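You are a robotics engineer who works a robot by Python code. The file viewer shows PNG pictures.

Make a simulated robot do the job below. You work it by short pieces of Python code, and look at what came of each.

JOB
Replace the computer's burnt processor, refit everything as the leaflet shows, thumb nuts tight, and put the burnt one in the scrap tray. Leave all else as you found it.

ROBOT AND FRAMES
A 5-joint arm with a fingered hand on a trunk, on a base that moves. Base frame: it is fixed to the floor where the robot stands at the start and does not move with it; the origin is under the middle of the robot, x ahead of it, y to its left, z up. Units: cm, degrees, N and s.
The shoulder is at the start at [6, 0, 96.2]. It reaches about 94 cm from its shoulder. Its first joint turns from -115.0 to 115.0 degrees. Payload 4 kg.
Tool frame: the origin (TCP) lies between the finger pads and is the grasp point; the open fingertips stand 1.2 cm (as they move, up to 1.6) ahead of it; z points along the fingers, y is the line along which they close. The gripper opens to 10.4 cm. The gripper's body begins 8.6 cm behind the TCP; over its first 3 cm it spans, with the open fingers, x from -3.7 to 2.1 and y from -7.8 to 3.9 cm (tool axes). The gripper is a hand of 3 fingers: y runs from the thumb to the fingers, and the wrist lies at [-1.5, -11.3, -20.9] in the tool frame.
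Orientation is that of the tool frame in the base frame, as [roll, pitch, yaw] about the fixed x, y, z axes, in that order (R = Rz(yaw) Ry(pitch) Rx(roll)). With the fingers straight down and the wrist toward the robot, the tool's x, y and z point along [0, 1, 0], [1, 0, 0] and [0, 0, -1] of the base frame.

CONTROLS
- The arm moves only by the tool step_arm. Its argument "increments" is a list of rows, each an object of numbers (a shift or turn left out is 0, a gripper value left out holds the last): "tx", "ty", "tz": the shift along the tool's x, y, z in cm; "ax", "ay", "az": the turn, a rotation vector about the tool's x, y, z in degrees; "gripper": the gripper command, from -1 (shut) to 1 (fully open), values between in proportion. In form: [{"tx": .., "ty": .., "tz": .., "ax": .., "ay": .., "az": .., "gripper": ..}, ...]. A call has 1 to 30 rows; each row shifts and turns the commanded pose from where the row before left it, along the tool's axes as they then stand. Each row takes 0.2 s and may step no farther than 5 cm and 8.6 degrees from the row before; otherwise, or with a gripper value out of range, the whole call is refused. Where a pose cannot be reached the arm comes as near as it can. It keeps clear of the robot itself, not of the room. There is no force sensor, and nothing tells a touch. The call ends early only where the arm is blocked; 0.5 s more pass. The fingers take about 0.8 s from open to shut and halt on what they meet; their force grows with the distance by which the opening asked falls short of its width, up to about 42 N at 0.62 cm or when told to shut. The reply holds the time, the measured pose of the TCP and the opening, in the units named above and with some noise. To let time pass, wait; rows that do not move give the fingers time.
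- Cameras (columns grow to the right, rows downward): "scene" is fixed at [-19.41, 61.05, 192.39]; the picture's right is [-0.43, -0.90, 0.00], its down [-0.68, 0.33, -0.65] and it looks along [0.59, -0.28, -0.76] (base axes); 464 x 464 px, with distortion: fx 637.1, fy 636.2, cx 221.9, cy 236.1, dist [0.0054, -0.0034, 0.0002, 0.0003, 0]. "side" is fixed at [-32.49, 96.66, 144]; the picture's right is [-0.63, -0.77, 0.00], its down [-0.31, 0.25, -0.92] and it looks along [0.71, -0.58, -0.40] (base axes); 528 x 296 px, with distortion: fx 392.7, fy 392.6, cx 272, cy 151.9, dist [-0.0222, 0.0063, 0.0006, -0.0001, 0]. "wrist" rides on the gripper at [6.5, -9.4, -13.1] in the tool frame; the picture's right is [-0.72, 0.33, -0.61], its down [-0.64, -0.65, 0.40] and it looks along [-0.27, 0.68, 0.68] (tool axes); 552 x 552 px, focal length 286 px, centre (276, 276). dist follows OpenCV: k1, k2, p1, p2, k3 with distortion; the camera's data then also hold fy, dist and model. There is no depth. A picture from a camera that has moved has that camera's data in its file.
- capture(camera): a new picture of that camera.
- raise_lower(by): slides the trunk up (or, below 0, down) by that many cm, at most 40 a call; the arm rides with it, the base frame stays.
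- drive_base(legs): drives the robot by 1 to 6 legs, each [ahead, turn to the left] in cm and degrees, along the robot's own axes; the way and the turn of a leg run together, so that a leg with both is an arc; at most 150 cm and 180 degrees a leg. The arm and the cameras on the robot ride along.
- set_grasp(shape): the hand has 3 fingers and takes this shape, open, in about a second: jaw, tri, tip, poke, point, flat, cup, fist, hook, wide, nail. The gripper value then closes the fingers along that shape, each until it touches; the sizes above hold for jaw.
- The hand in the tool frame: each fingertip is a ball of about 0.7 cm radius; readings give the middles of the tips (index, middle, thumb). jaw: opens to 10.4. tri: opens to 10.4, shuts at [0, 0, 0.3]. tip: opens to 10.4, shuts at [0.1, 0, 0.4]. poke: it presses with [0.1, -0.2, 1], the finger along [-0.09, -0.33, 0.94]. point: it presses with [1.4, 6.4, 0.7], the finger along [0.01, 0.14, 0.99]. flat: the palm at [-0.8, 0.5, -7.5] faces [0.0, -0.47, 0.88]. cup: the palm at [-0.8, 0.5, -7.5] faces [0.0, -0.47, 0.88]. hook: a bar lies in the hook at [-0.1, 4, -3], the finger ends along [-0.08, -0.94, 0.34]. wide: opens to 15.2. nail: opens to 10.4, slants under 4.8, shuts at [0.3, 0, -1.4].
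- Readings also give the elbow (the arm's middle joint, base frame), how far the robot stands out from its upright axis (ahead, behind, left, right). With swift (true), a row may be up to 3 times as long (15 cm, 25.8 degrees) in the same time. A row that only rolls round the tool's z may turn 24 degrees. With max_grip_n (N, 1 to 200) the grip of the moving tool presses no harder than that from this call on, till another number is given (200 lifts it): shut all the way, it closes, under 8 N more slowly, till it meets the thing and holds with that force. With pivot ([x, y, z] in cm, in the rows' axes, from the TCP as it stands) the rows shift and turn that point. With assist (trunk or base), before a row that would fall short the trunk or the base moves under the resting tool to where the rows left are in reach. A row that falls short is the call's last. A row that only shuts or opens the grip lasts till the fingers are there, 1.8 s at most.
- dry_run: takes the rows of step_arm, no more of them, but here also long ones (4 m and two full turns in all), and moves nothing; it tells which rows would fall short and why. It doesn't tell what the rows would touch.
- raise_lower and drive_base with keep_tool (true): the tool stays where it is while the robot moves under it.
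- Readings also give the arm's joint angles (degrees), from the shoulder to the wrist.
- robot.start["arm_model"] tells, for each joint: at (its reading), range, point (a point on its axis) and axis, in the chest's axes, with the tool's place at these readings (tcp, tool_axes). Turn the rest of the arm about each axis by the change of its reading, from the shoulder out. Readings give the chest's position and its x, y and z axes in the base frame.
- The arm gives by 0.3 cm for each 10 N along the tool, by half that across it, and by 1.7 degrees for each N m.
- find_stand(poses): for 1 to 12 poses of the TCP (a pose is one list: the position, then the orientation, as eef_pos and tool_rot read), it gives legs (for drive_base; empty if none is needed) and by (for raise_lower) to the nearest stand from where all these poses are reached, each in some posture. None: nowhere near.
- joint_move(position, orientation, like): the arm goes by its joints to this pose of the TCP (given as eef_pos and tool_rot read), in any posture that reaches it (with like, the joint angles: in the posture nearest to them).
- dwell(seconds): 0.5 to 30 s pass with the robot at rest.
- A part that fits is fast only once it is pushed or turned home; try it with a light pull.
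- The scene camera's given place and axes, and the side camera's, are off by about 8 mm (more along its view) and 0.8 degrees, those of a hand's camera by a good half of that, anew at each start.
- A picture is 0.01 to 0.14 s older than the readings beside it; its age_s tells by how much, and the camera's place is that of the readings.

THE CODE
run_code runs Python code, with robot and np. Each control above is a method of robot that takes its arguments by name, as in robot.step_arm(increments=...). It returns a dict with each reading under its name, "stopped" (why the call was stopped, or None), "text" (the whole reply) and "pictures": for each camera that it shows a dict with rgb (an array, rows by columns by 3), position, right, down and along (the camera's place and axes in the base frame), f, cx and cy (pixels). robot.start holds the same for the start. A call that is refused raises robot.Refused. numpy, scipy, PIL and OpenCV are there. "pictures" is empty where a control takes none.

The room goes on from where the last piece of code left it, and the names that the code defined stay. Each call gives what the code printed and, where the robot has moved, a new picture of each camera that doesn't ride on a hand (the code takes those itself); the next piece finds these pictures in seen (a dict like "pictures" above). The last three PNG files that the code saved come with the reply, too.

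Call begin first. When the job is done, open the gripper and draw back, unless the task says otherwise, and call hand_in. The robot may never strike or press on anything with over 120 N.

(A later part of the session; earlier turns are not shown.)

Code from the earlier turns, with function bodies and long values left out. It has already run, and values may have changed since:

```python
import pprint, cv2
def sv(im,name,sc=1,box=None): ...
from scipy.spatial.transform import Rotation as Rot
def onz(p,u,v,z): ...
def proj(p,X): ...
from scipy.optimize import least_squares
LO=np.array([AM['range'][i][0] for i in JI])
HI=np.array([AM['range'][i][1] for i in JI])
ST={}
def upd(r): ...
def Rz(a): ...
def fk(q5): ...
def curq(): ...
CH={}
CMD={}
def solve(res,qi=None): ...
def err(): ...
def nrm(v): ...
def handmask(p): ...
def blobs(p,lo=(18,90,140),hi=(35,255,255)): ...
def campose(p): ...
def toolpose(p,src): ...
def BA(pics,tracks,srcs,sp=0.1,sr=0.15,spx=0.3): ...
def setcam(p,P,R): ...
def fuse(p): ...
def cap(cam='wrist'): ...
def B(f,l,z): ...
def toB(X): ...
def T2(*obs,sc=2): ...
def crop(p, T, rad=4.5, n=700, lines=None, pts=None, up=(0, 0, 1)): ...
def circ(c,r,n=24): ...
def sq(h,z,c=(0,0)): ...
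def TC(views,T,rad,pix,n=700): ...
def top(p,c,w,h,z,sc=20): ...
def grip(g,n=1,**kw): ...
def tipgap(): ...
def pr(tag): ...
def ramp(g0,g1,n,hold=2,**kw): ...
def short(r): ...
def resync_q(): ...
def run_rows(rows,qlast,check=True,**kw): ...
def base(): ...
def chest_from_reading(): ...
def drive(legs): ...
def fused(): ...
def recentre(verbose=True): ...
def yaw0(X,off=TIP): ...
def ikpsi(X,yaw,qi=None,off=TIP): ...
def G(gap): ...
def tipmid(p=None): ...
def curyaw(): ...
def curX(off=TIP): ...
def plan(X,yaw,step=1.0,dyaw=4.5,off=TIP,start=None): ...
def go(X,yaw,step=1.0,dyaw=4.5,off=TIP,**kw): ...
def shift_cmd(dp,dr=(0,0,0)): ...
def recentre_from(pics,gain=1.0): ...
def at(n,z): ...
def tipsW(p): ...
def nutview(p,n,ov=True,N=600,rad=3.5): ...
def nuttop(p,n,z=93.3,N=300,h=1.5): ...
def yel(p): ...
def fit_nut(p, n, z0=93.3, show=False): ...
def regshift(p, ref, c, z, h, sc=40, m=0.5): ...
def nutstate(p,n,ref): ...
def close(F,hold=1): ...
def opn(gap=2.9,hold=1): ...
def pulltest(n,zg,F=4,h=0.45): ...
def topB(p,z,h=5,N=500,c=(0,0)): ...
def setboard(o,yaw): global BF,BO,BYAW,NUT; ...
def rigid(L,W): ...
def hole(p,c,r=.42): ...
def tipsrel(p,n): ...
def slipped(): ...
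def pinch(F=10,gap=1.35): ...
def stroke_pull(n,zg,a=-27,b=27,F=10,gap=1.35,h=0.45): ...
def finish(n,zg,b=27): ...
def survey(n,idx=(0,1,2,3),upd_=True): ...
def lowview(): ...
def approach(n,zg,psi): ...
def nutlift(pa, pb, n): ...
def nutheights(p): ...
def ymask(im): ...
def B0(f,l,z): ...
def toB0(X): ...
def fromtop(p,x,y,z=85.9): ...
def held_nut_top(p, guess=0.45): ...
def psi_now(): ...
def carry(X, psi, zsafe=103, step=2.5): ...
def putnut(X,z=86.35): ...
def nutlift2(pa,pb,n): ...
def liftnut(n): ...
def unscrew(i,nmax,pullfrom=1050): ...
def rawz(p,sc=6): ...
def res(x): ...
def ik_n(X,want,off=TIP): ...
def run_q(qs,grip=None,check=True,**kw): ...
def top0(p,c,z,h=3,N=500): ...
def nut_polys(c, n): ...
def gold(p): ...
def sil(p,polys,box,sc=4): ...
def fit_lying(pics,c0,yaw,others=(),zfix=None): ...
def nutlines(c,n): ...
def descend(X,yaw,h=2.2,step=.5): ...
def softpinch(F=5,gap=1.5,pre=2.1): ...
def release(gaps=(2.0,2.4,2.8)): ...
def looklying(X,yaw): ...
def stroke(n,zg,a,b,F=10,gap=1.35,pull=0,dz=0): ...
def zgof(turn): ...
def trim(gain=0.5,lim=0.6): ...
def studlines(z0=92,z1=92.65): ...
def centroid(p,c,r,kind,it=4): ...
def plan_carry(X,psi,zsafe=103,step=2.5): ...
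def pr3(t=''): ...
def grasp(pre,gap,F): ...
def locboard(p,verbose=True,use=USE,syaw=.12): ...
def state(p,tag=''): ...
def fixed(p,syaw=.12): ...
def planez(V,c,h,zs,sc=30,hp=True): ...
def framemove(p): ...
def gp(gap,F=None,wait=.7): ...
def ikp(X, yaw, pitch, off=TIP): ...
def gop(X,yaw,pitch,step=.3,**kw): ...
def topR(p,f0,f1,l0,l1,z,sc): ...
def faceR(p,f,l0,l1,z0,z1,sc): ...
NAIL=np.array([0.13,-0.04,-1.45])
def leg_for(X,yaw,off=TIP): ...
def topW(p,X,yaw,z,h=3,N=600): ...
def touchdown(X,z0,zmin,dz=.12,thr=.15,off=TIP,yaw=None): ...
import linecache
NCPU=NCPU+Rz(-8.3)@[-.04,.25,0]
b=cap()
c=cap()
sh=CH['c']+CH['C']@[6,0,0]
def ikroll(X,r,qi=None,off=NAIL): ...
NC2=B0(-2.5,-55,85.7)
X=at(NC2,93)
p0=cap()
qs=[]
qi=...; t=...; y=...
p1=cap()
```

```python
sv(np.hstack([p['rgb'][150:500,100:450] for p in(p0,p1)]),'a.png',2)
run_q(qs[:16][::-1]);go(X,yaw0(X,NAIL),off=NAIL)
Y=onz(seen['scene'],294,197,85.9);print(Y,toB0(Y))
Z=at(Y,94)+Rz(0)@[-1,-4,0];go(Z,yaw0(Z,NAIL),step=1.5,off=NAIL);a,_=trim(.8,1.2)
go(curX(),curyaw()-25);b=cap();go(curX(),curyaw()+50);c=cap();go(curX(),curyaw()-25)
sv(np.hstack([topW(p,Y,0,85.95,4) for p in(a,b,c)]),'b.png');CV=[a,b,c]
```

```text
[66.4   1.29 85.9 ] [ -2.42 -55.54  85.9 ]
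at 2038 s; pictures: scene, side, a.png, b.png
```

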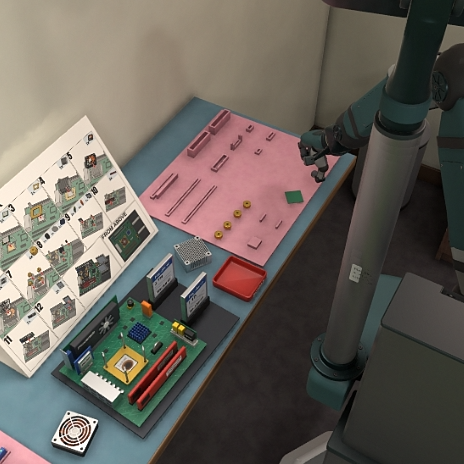

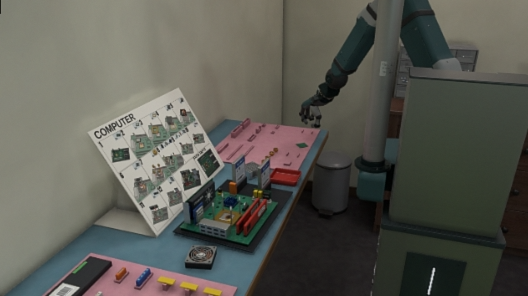

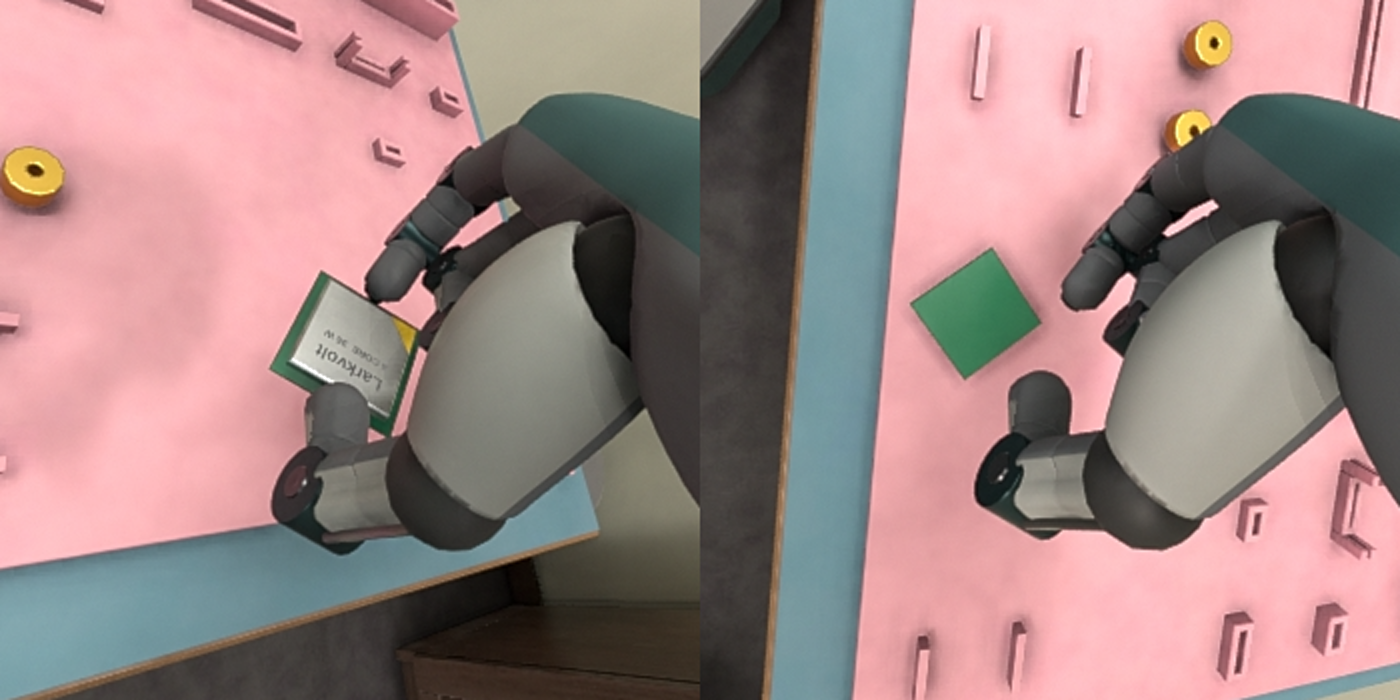

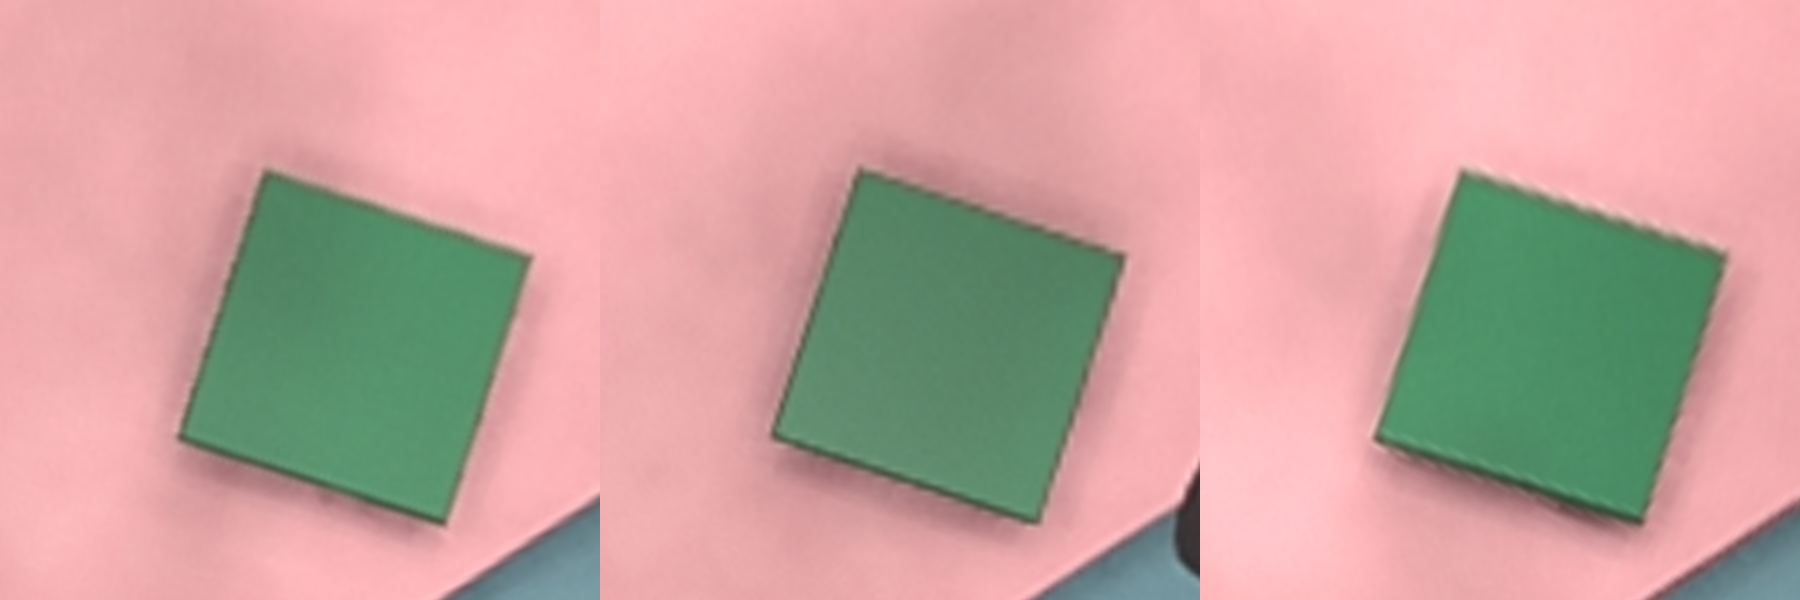

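```python
P_,R_=p0['tool'];T=P_+R_@[0.13,0,-0.8]
im=crop(p0,T,3.2,900,pts=tipsW(p0)[::2]);bk=crop.back
t=tipsW(a)
im2=crop(a,t[0],1.5,450,pts=t[::2]);im3=crop(a,t[2],1.5,450,pts=t[::2])
sv(np.hstack([im,np.vstack([im2,im3])]),'a.png')
```

```text
at 2038 s; pictures: a.png
```

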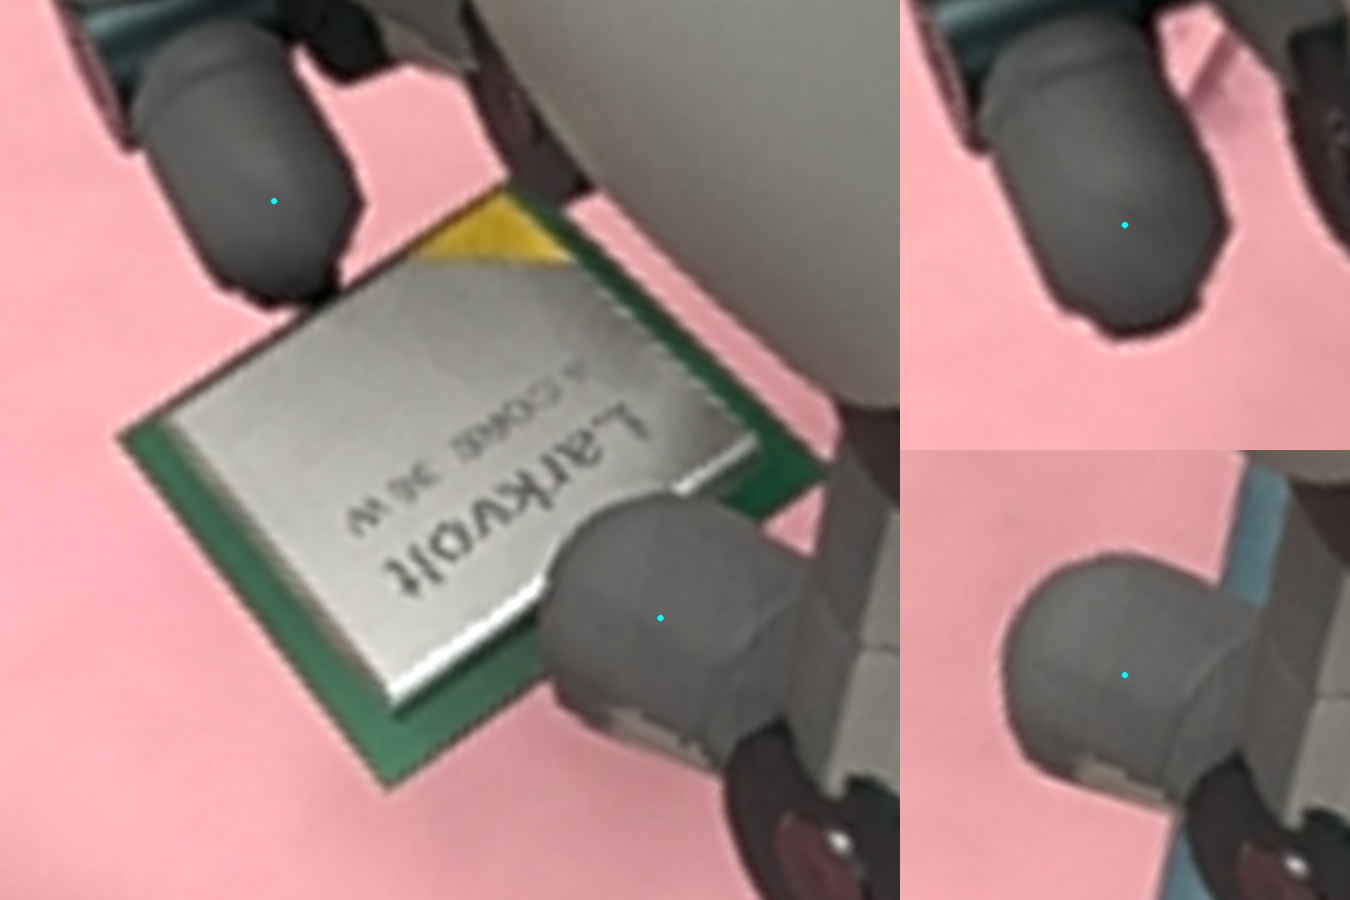

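```python
obs=[((1,1,0),(120,437)),((-1,1,0),(388,783)),((-1,-1,0),(829,470)),((1,1,1),(165,412)),((-1,1,1),(393,698)),((-1,-1,1),(758,436)),((1,-1,1),(505,190))]
uv=np.array([bk(*o[1])[1:] for o in obs])
def res(v):
    Rr=Rot.from_euler('xyz',v[3:6],degrees=True).as_matrix()
    X=[v[:3]+Rr@([s[0]*v[6],s[1]*v[6],v[7]] if s[2] else [s[0]*1.875,s[1]*1.875,0]) for s,_ in obs]
    return (proj(p0,np.array(X))-uv).ravel()
o=least_squares(res,np.r_[T,0,0,-1.5,1.52,.27]);print(o.x,np.abs(o.fun).max())
print('tips',tipsW(p0)[::2],'tool frame',R_.T@(o.x[:3]-P_),np.degrees(np.arctan2(R_[1,1],R_[0,1])))
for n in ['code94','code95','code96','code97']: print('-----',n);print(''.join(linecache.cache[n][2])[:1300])
```

```text
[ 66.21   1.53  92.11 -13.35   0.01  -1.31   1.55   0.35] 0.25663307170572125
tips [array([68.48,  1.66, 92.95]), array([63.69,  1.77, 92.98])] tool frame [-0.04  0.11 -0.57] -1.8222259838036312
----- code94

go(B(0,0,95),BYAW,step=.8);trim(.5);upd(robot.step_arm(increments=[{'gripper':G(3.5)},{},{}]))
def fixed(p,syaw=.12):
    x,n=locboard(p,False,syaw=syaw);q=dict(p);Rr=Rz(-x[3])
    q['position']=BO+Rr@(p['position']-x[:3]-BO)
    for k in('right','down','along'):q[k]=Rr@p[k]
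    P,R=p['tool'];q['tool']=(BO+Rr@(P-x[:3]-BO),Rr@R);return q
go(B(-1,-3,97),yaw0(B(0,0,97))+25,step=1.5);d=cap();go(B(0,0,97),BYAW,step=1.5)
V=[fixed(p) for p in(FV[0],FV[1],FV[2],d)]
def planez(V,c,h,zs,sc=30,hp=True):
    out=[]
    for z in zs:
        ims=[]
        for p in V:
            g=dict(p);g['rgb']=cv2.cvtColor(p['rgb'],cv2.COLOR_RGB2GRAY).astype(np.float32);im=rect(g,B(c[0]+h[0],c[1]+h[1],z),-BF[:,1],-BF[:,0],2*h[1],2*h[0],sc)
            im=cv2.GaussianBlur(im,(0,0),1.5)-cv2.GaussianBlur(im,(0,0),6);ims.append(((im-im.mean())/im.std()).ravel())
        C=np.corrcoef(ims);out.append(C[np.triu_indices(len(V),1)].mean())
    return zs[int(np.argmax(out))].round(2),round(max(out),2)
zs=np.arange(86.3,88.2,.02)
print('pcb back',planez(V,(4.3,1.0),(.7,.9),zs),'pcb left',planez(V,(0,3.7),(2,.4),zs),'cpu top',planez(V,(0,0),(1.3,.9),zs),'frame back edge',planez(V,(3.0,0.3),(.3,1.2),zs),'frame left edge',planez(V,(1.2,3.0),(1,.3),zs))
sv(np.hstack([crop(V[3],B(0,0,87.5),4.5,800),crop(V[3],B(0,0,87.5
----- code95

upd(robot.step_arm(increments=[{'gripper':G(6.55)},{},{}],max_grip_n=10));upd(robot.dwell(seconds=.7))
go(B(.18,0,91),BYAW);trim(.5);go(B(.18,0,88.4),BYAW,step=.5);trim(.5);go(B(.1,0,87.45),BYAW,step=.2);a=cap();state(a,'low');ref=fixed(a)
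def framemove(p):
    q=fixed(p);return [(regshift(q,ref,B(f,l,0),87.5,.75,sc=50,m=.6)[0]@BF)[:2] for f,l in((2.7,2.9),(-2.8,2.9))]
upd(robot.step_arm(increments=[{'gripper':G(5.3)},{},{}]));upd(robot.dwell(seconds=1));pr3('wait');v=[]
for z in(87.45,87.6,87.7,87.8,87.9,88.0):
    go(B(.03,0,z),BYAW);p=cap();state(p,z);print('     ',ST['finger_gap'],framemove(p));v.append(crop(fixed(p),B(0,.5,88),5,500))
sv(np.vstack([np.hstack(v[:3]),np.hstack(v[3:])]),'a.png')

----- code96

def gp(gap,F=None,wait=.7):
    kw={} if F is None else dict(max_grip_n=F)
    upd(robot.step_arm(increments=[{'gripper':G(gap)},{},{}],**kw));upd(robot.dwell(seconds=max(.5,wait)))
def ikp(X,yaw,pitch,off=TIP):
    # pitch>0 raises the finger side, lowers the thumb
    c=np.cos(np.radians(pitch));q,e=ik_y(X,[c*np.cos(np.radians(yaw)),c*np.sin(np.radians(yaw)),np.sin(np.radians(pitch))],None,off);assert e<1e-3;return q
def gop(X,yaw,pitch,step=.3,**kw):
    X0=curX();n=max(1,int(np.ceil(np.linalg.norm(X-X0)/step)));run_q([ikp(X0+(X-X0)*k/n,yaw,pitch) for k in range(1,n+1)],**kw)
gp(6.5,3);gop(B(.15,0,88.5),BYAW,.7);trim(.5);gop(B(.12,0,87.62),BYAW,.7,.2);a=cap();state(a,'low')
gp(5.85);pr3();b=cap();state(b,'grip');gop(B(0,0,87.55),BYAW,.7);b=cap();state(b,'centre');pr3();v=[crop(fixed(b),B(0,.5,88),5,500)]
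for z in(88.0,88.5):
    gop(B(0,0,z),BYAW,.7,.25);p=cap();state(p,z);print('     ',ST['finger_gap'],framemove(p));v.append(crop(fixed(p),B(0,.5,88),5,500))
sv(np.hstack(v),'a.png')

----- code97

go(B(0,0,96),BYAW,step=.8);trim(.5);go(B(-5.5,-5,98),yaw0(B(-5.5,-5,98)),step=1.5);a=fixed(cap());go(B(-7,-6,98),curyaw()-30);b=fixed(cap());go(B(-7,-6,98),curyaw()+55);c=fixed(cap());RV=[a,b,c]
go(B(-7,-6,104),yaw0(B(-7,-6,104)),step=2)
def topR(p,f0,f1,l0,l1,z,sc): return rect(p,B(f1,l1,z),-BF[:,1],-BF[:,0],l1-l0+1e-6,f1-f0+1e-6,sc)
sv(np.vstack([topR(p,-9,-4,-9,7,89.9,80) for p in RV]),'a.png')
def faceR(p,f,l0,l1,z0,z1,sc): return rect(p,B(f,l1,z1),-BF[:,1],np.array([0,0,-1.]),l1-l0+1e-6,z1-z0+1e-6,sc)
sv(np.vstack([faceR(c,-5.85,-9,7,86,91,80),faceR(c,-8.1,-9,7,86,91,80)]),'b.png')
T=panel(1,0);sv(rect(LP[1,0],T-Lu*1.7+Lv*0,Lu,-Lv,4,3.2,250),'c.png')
at 2038 s; pictures: none, as the robot has not moved
```

```python
NT=np.array([0.14,-0.03,-0.57])
CC=np.array([65.773,0.593,85.9]);cy=-17.5;cu=Rz(cy)[:,0];cn=Rz(cy)[:,1]
gp(4.75,4,1)
Xp=CC-1.35*cn
go(at(Xp,90),cy,step=1.2,off=NT);a0=cap()
a=touchdown(Xp,85.85,85.3,dz=.1,off=NT,yaw=cy)
def nailW(p): return p['tool'][0]+p['tool'][1]@NT
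print(nailW(a),Xp)
def sqW(C,yaw,h=1.875): return [C+Rz(yaw)@[x*h,y*h,0] for x,y in[(1,1),(1,-1),(-1,-1),(-1,1),(1,1)]]
sv(np.hstack([crop(p,CC+[0,0,.7],4,700,pts=tipsW(p)[::2],lines=[sqW(at(CC,85.95),cy)]) for p in(a0,a)]),'a.png')
```

```text
touchdown 85.35 [0.08, 0.06, -0.01, 0.1, 0.18, 0.23] tip z [np.float64(86.34), np.float64(86.4)]
[65.3  -0.65 85.58] [65.37 -0.69 85.9 ]
at 2046 s; pictures: scene, side, a.png
```

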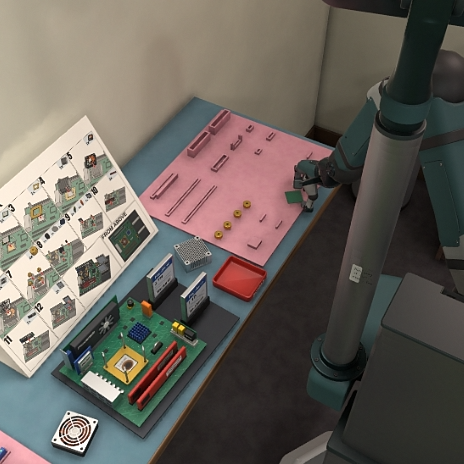

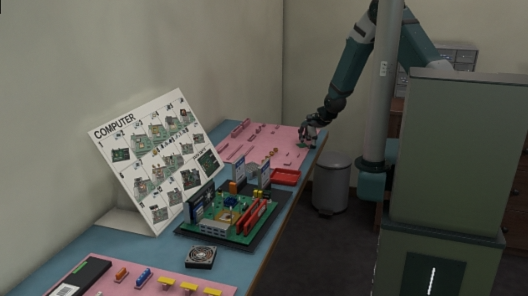

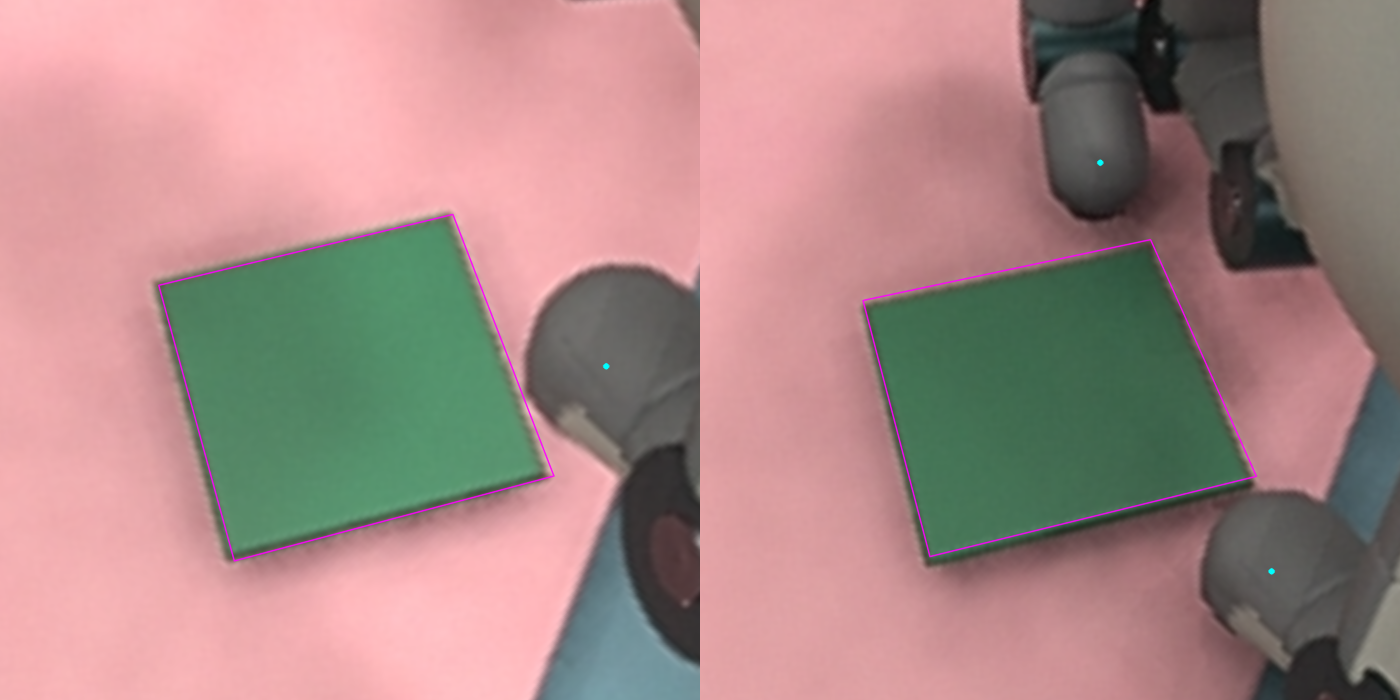

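```python
Xp=CC-1.3*cn
go(at(Xp,85.85),cy,off=NT);p=cap();print(nailW(p))
upd(robot.step_arm(increments=[{'gripper':G(2.9)},{},{}],max_grip_n=4));upd(robot.dwell(seconds=1));pr3();b=cap();print(nailW(b))
go(at(Xp+.05*cn,86.6),cy,step=.25,off=NT);c=cap();pr3();print(nailW(c))
sv(np.hstack([crop(p,CC+[0,0,.7],4,700,pts=tipsW(p)[::2],lines=[sqW(at(CC,85.95),cy)]) for p in(b,c)]),'a.png')
```

```text
[65.41 -0.74 85.88]
 3.08 3.33 [[0.1, 2.19, -1.28], [-0.86, -0.42, -5.56], [0.22, -2.54, -1.37]] 2049.2
[65.42 -0.74 85.91]
 2.88 2.97 [[0.15, 2.04, -1.42], [-0.83, -0.42, -4.92], [0.11, -2.33, -1.57]] 2050.5
[65.42 -0.6  86.73]
at 2050 s; pictures: scene, side, a.png
```

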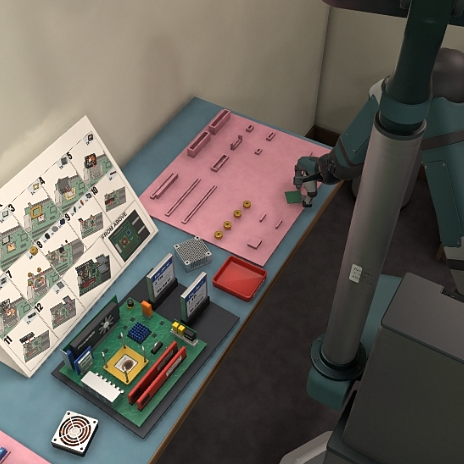

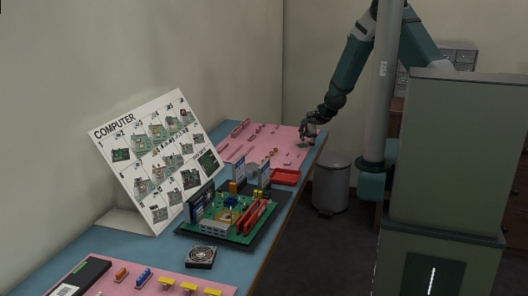

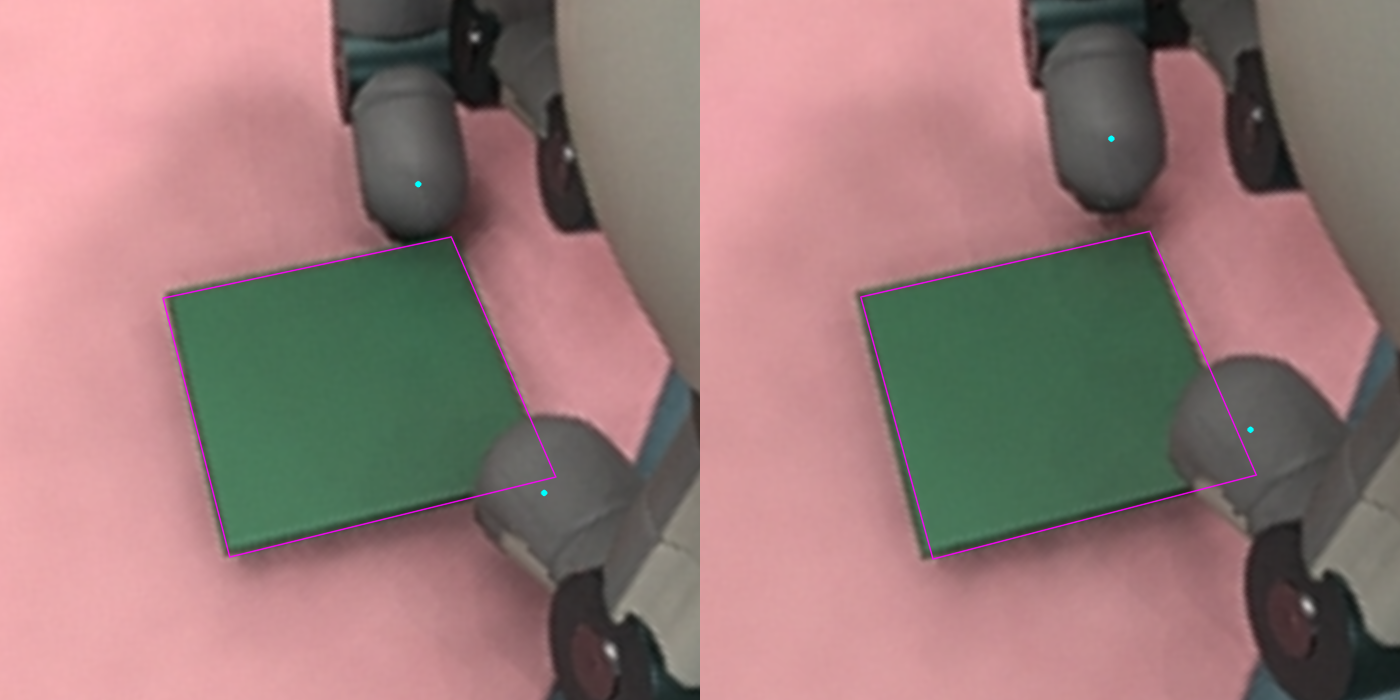

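```python
gp(4.7,4,.7)
go(at(Xp,85.55),cy,step=.4,off=NT);p=cap();print(nailW(p));pr3()
upd(robot.step_arm(increments=[{'gripper':G(2.9)},{},{}],max_grip_n=4));upd(robot.dwell(seconds=1));pr3();b=cap();print(nailW(b))
go(at(Xp+.05*cn,86.5),cy,step=.25,off=NT);c=cap();pr3();print(nailW(c))
sv(np.hstack([crop(p,CC+[0,0,.7],4,700,pts=tipsW(p)[::2],lines=[sqW(at(CC,85.95),cy)]) for p in(b,c)]),'a.png')
```

```text
[65.28 -0.65 85.65]
 4.63 4.71 [[0.11, 3.07, -1.32], [-0.91, -0.36, -4.74], [0.05, -3.04, -1.53]] 2054.0
 3.13 3.26 [[0.2, 2.13, -1.4], [-0.9, -0.36, -5.38], [0.25, -2.53, -1.5]] 2056.5
[65.29 -0.65 85.62]
 2.86 2.93 [[0.12, 2.11, -1.28], [-0.87, -0.3, -4.84], [0.04, -2.22, -1.48]] 2057.8
[65.34 -0.62 86.48]
at 2058 s; pictures: scene, side, a.png
```

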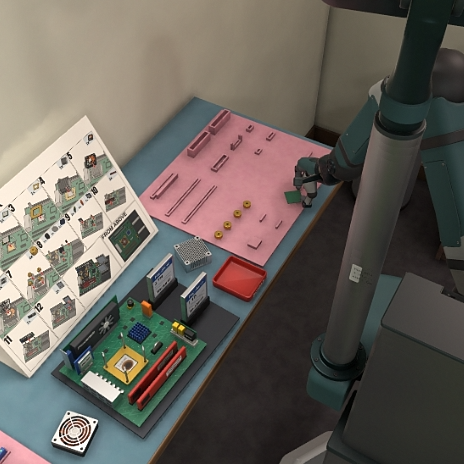

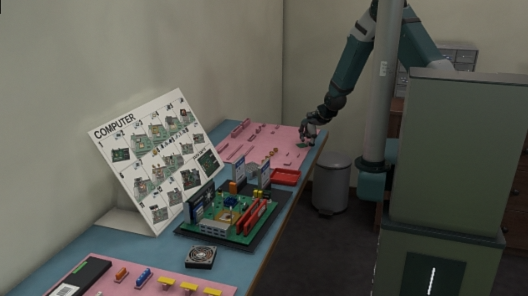

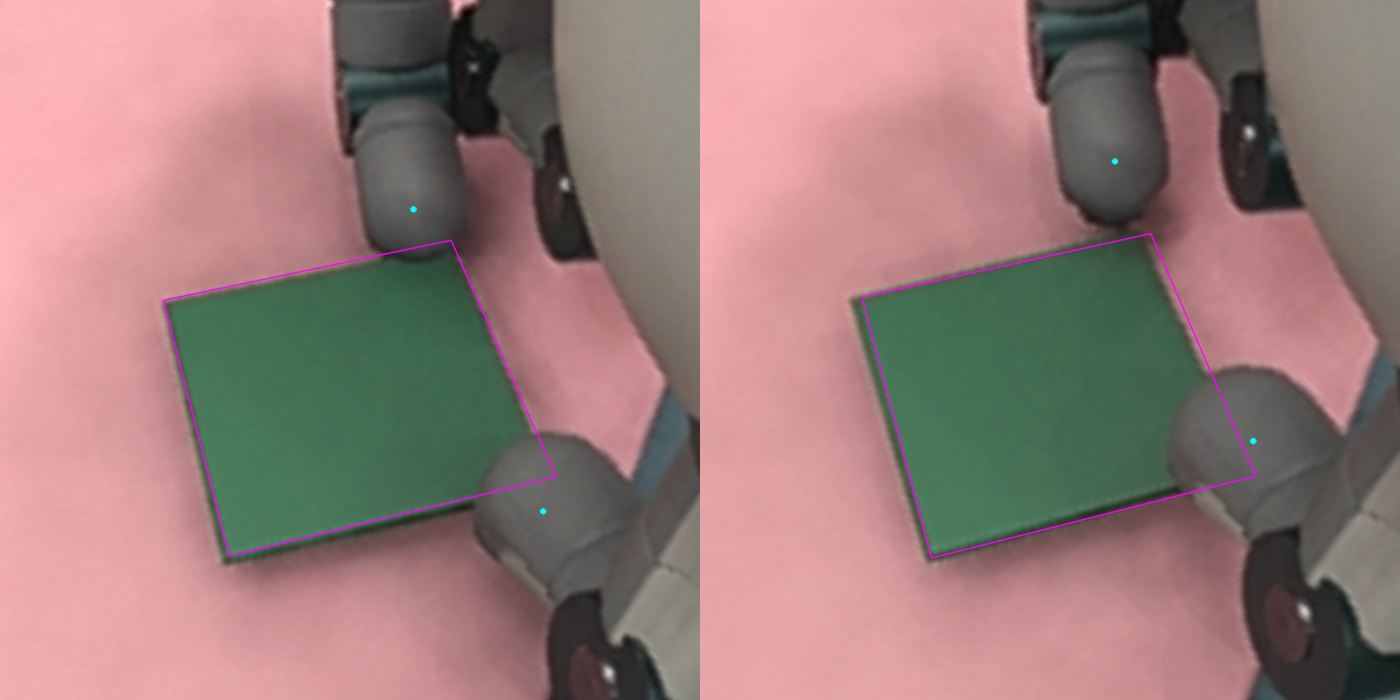

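```python
CC=CC+.1*cn-.03*cu
gp(4.7,5,.7);Xp=CC-1.15*cn
go(at(Xp,85.5),cy,step=.4,off=NT);p=cap();print(nailW(p));pr3()
upd(robot.step_arm(increments=[{'gripper':G(2.2)},{},{}],max_grip_n=5));upd(robot.dwell(seconds=1));v=[]
for z in(85.5,85.75,85.9,86.05,86.2,86.5):
    go(at(Xp+(z-85.5)*.15*cn,z),cy,step=.3,off=NT);c=cap();pr3(z);print('     ',nailW(c));v.append(crop(c,CC+[0,0,.5],3.3,500,lines=[sqW(at(CC,85.95),cy)]))
    if tipgap()<2.7:break
while len(v)<6:v.append(v[0]*0)
sv(np.vstack([np.hstack(v[:3]),np.hstack(v[3:])]),'a.png')
```

```text
[65.37 -0.38 85.66]
 4.62 4.66 [[0.1, 3.01, -1.35], [-0.92, -0.35, -4.68], [0.0, -3.05, -1.32]] 2060.4
85.5 3.08 3.18 [[0.19, 2.06, -1.39], [-0.83, -0.26, -5.62], [0.19, -2.52, -1.51]] 2063.2
      [65.35 -0.35 85.65]
85.75 3.02 3.18 [[0.19, 2.06, -1.39], [-0.83, -0.26, -5.62], [0.19, -2.52, -1.51]] 2063.7
      [65.34 -0.35 85.7 ]
85.9 2.83 3.0 [[0.19, 2.08, -1.3], [-0.93, -0.31, -5.69], [0.16, -2.32, -1.42]] 2064.3
      [65.43 -0.28 85.89]
86.05 2.08 2.11 [[0.31, 1.59, -1.41], [-0.98, -0.37, -5.2], [0.14, -1.92, -1.48]] 2065.0
      [65.42 -0.26 86.04]
at 2065 s; pictures: scene, side, a.png
```

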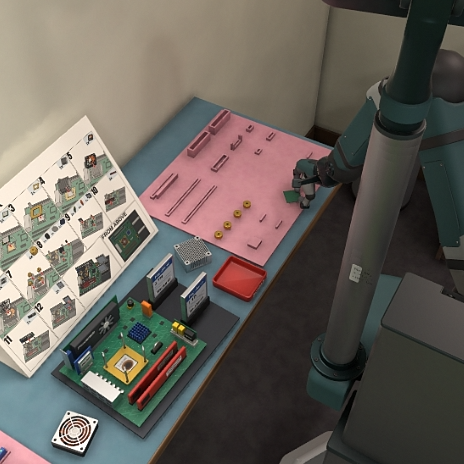

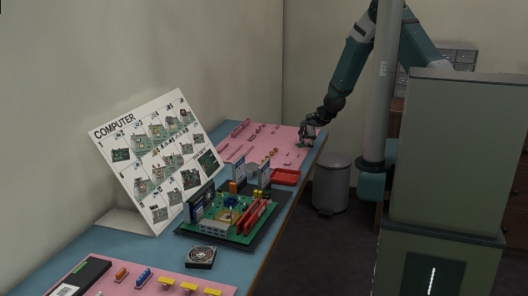

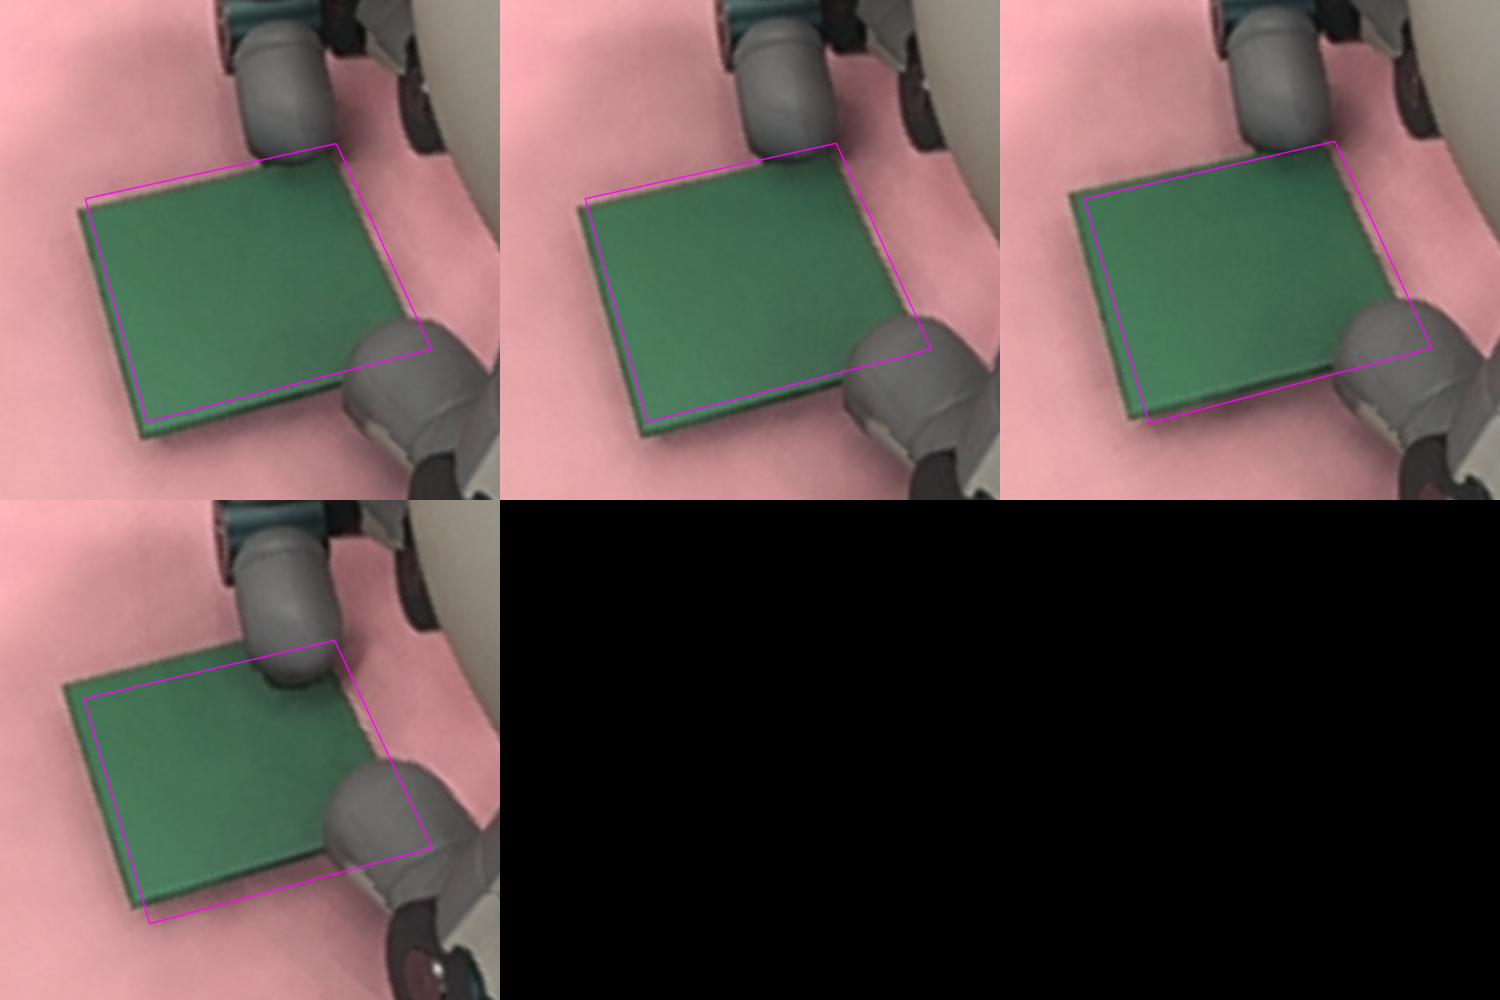

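```python
go(at(Xp,91),cy,step=1.2,off=NT)
upd(robot.set_grasp(shape='tip'));gp(4.9,5);pr3()
def findsq(p,C,yaw,z,h=4,N=400,verbose=True):
    im=topW(p,C,yaw,z,h,N).astype(np.float32);m=((im[...,1]-im[...,0])>-25)&(im[...,1]>im[...,2]+8)&(im[...,1]-im[...,0]>10)
    m=cv2.morphologyEx(m.astype(np.uint8),cv2.MORPH_CLOSE,np.ones((3,3),np.uint8))
    cs,_=cv2.findContours(m,cv2.RETR_EXTERNAL,cv2.CHAIN_APPROX_NONE);c=np.vstack([k for k in cs if cv2.contourArea(k)>80])
    (x,y),(w,hh),ang=cv2.minAreaRect(c);sc=N/(2*h);ang=(ang+45)%90-45
    X=at(C,z)+Rz(yaw)@[h-(y+.5)/sc,h-(x+.5)/sc,0]
    if verbose: print('square',X,round(yaw-ang,1),round(w/sc,2),round(hh/sc,2))
    return X,yaw-ang
go(at(CC,92)-3*cn,cy+10,step=1.2);a,_=trim(.7,1)
X1,y1=findsq(a,CC,cy,85.93)
go(curX(),cy+35);b=cap();X2,y2=findsq(b,CC,cy,85.93);go(curX(),cy)
sv(np.hstack([topW(p,CC,cy,85.93,4,500) for p in(a,b)]),'a.png')
```

```text
4.99 5.15 [[0.01, 3.22, 0.39], [-0.88, -0.39, -4.66], [0.02, -3.33, 0.27]] 2070.3
square [66.16  0.73 85.93] -15.7 3.76 3.72
square [66.09  0.72 85.93] -16.0 3.76 3.7
at 2075 s; pictures: scene, side, a.png
```

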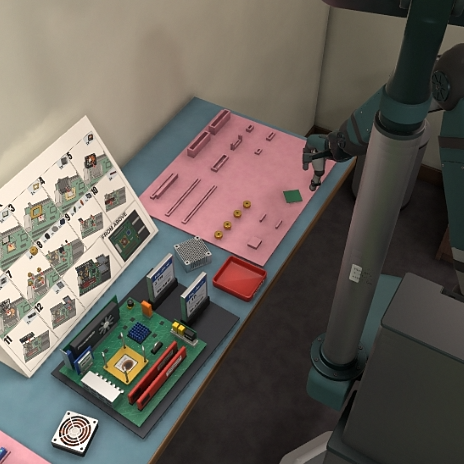

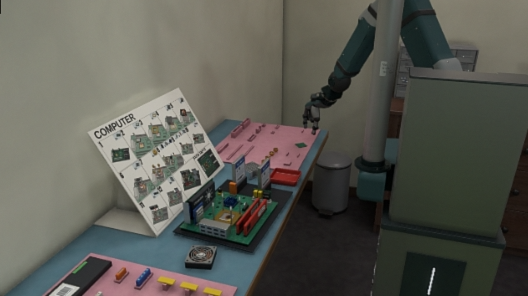

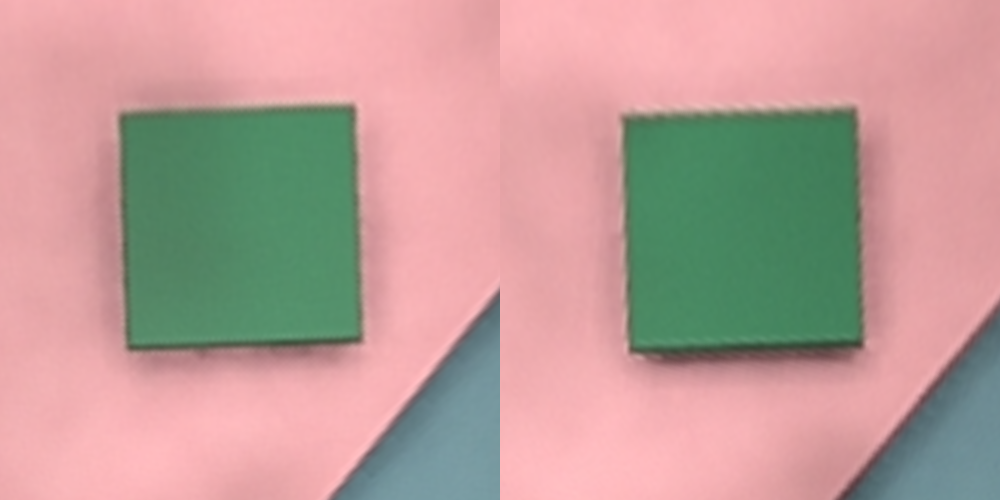

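```python
CC=(X1+X2)/2;cy=-15.8;cu=Rz(cy)[:,0];cn=Rz(cy)[:,1];Xp=CC-1.1*cn
gp(4.4,6);go(at(Xp,89),cy,step=1.2)
a=touchdown(Xp,86.45,85.8,dz=.12,thr=.17,yaw=cy)
upd(robot.step_arm(increments=[{'gripper':G(3.1)},{},{}],max_grip_n=6));upd(robot.dwell(seconds=.6));v=[]
z0=curX()[2]
for z in(z0,86.5,86.9):
    go(at(Xp+(z-z0)*.12*cn,z),cy,step=.4);c=cap();pr3(round(z,2));print('     ',tipsW(c)[::2]);v.append(crop(c,CC+[0,0,.5],3.5,600,lines=[sqW(at(CC,85.95),cy)],pts=tipsW(c)[::2]))
sv(np.hstack(v),'a.png')
```

```text
touchdown 86.09 [0.03, 0.13, 0.19, 0.33] tip z [np.float64(86.31), np.float64(86.49)]
86.09 3.14 2.94 [[-0.01, 1.73, 0.36], [-0.89, -0.3, -5.61], [-0.03, -2.61, 0.34]] 2083.8
      [array([67.53, -0.66, 86.45]), array([63.35,  0.51, 86.47])]
86.5 2.97 2.95 [[0.12, 1.89, 0.53], [-0.87, -0.39, -5.47], [-0.02, -2.46, 0.29]] 2084.7
      [array([67.66, -0.64, 86.4 ]), array([63.43,  0.38, 86.6 ])]
86.9 3.02 2.92 [[0.02, 1.97, 0.38], [-0.8, -0.4, -4.88], [0.03, -2.35, 0.27]] 2085.6
      [array([67.83, -0.76, 86.82]), array([63.67,  0.42, 86.93])]
at 2086 s; pictures: scene, side, a.png
```

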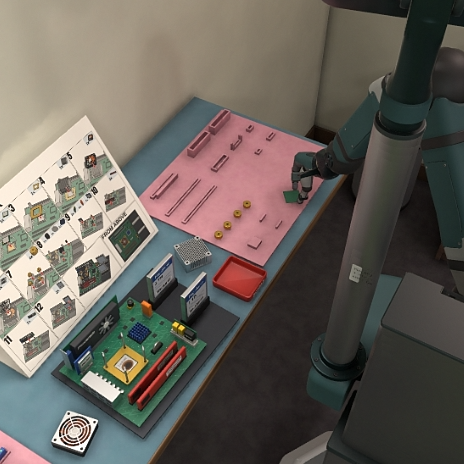

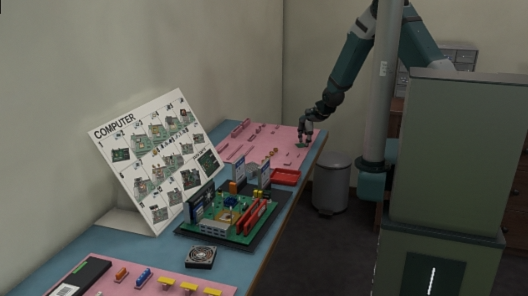

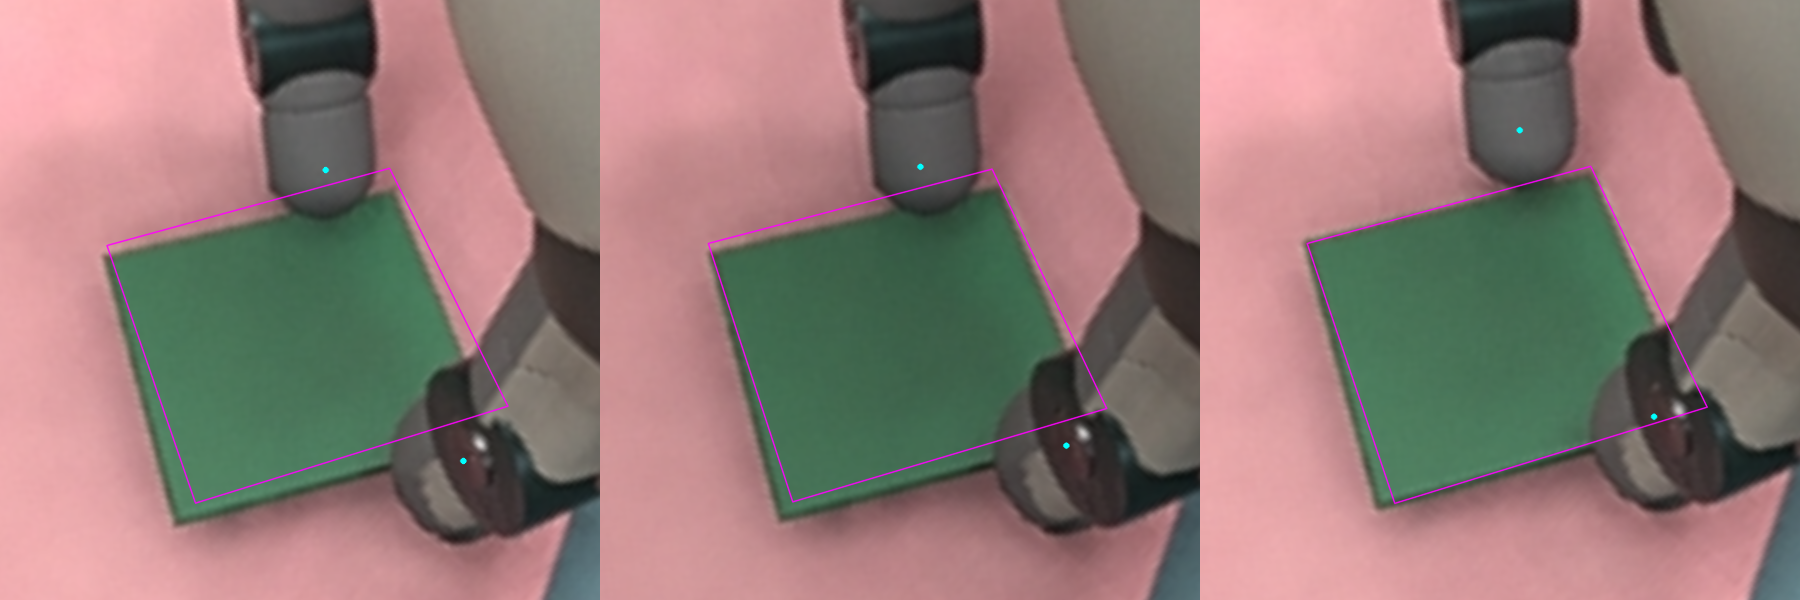

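```python
go(at(Xp,95),cy,step=1.5);upd(robot.set_grasp(shape='nail'));gp(4.7,5)
go(at(Xp,97),yaw0(at(Xp,97)),step=1.5)
d=leg_for(CC,-16,NT);print(d);drive([[d,0]]);resync_q();recentre();print(yaw0(CC,NT))
carry(at(CC,92)-3*cn,0,zsafe=97);a,_=trim(.8,1.2)
X1,y1=findsq(a,CC,cy,85.93);go(curX(),curyaw()+25);b=cap();X2,y2=findsq(b,CC,cy,85.93);go(curX(),curyaw()-50);c=cap();X3,y3=findsq(c,CC,cy,85.93);go(curX(),curyaw()+25)
CC=(X1+X2+X3)/3;cy=(y1+y2+y3)/3
sv(np.hstack([crop(p,CC,3.5,600,lines=[sqW(CC,cy)]) for p in(a,b,c)]),'a.png')
```

```text
-18.876385166061795
stopped None chest [ -2.29  22.8  112.07] -56.89 shoulder B [-51.16  -9.48 112.07] err (array([-0.29,  0.19,  0.04]), array([ 0.13,  0.2 , -0.06]))
recentre [-0.    0.11  0.04] [ 0.09  0.04 -0.01] 0.013
-16.099863075826562
square [66.18  0.9  85.93] -18.2 3.71 3.74
square [66.08  0.91 85.93] -18.0 3.71 3.77
square [66.19  0.89 85.93] -18.6 3.69 3.73
at 2103 s; pictures: scene, side, a.png
```

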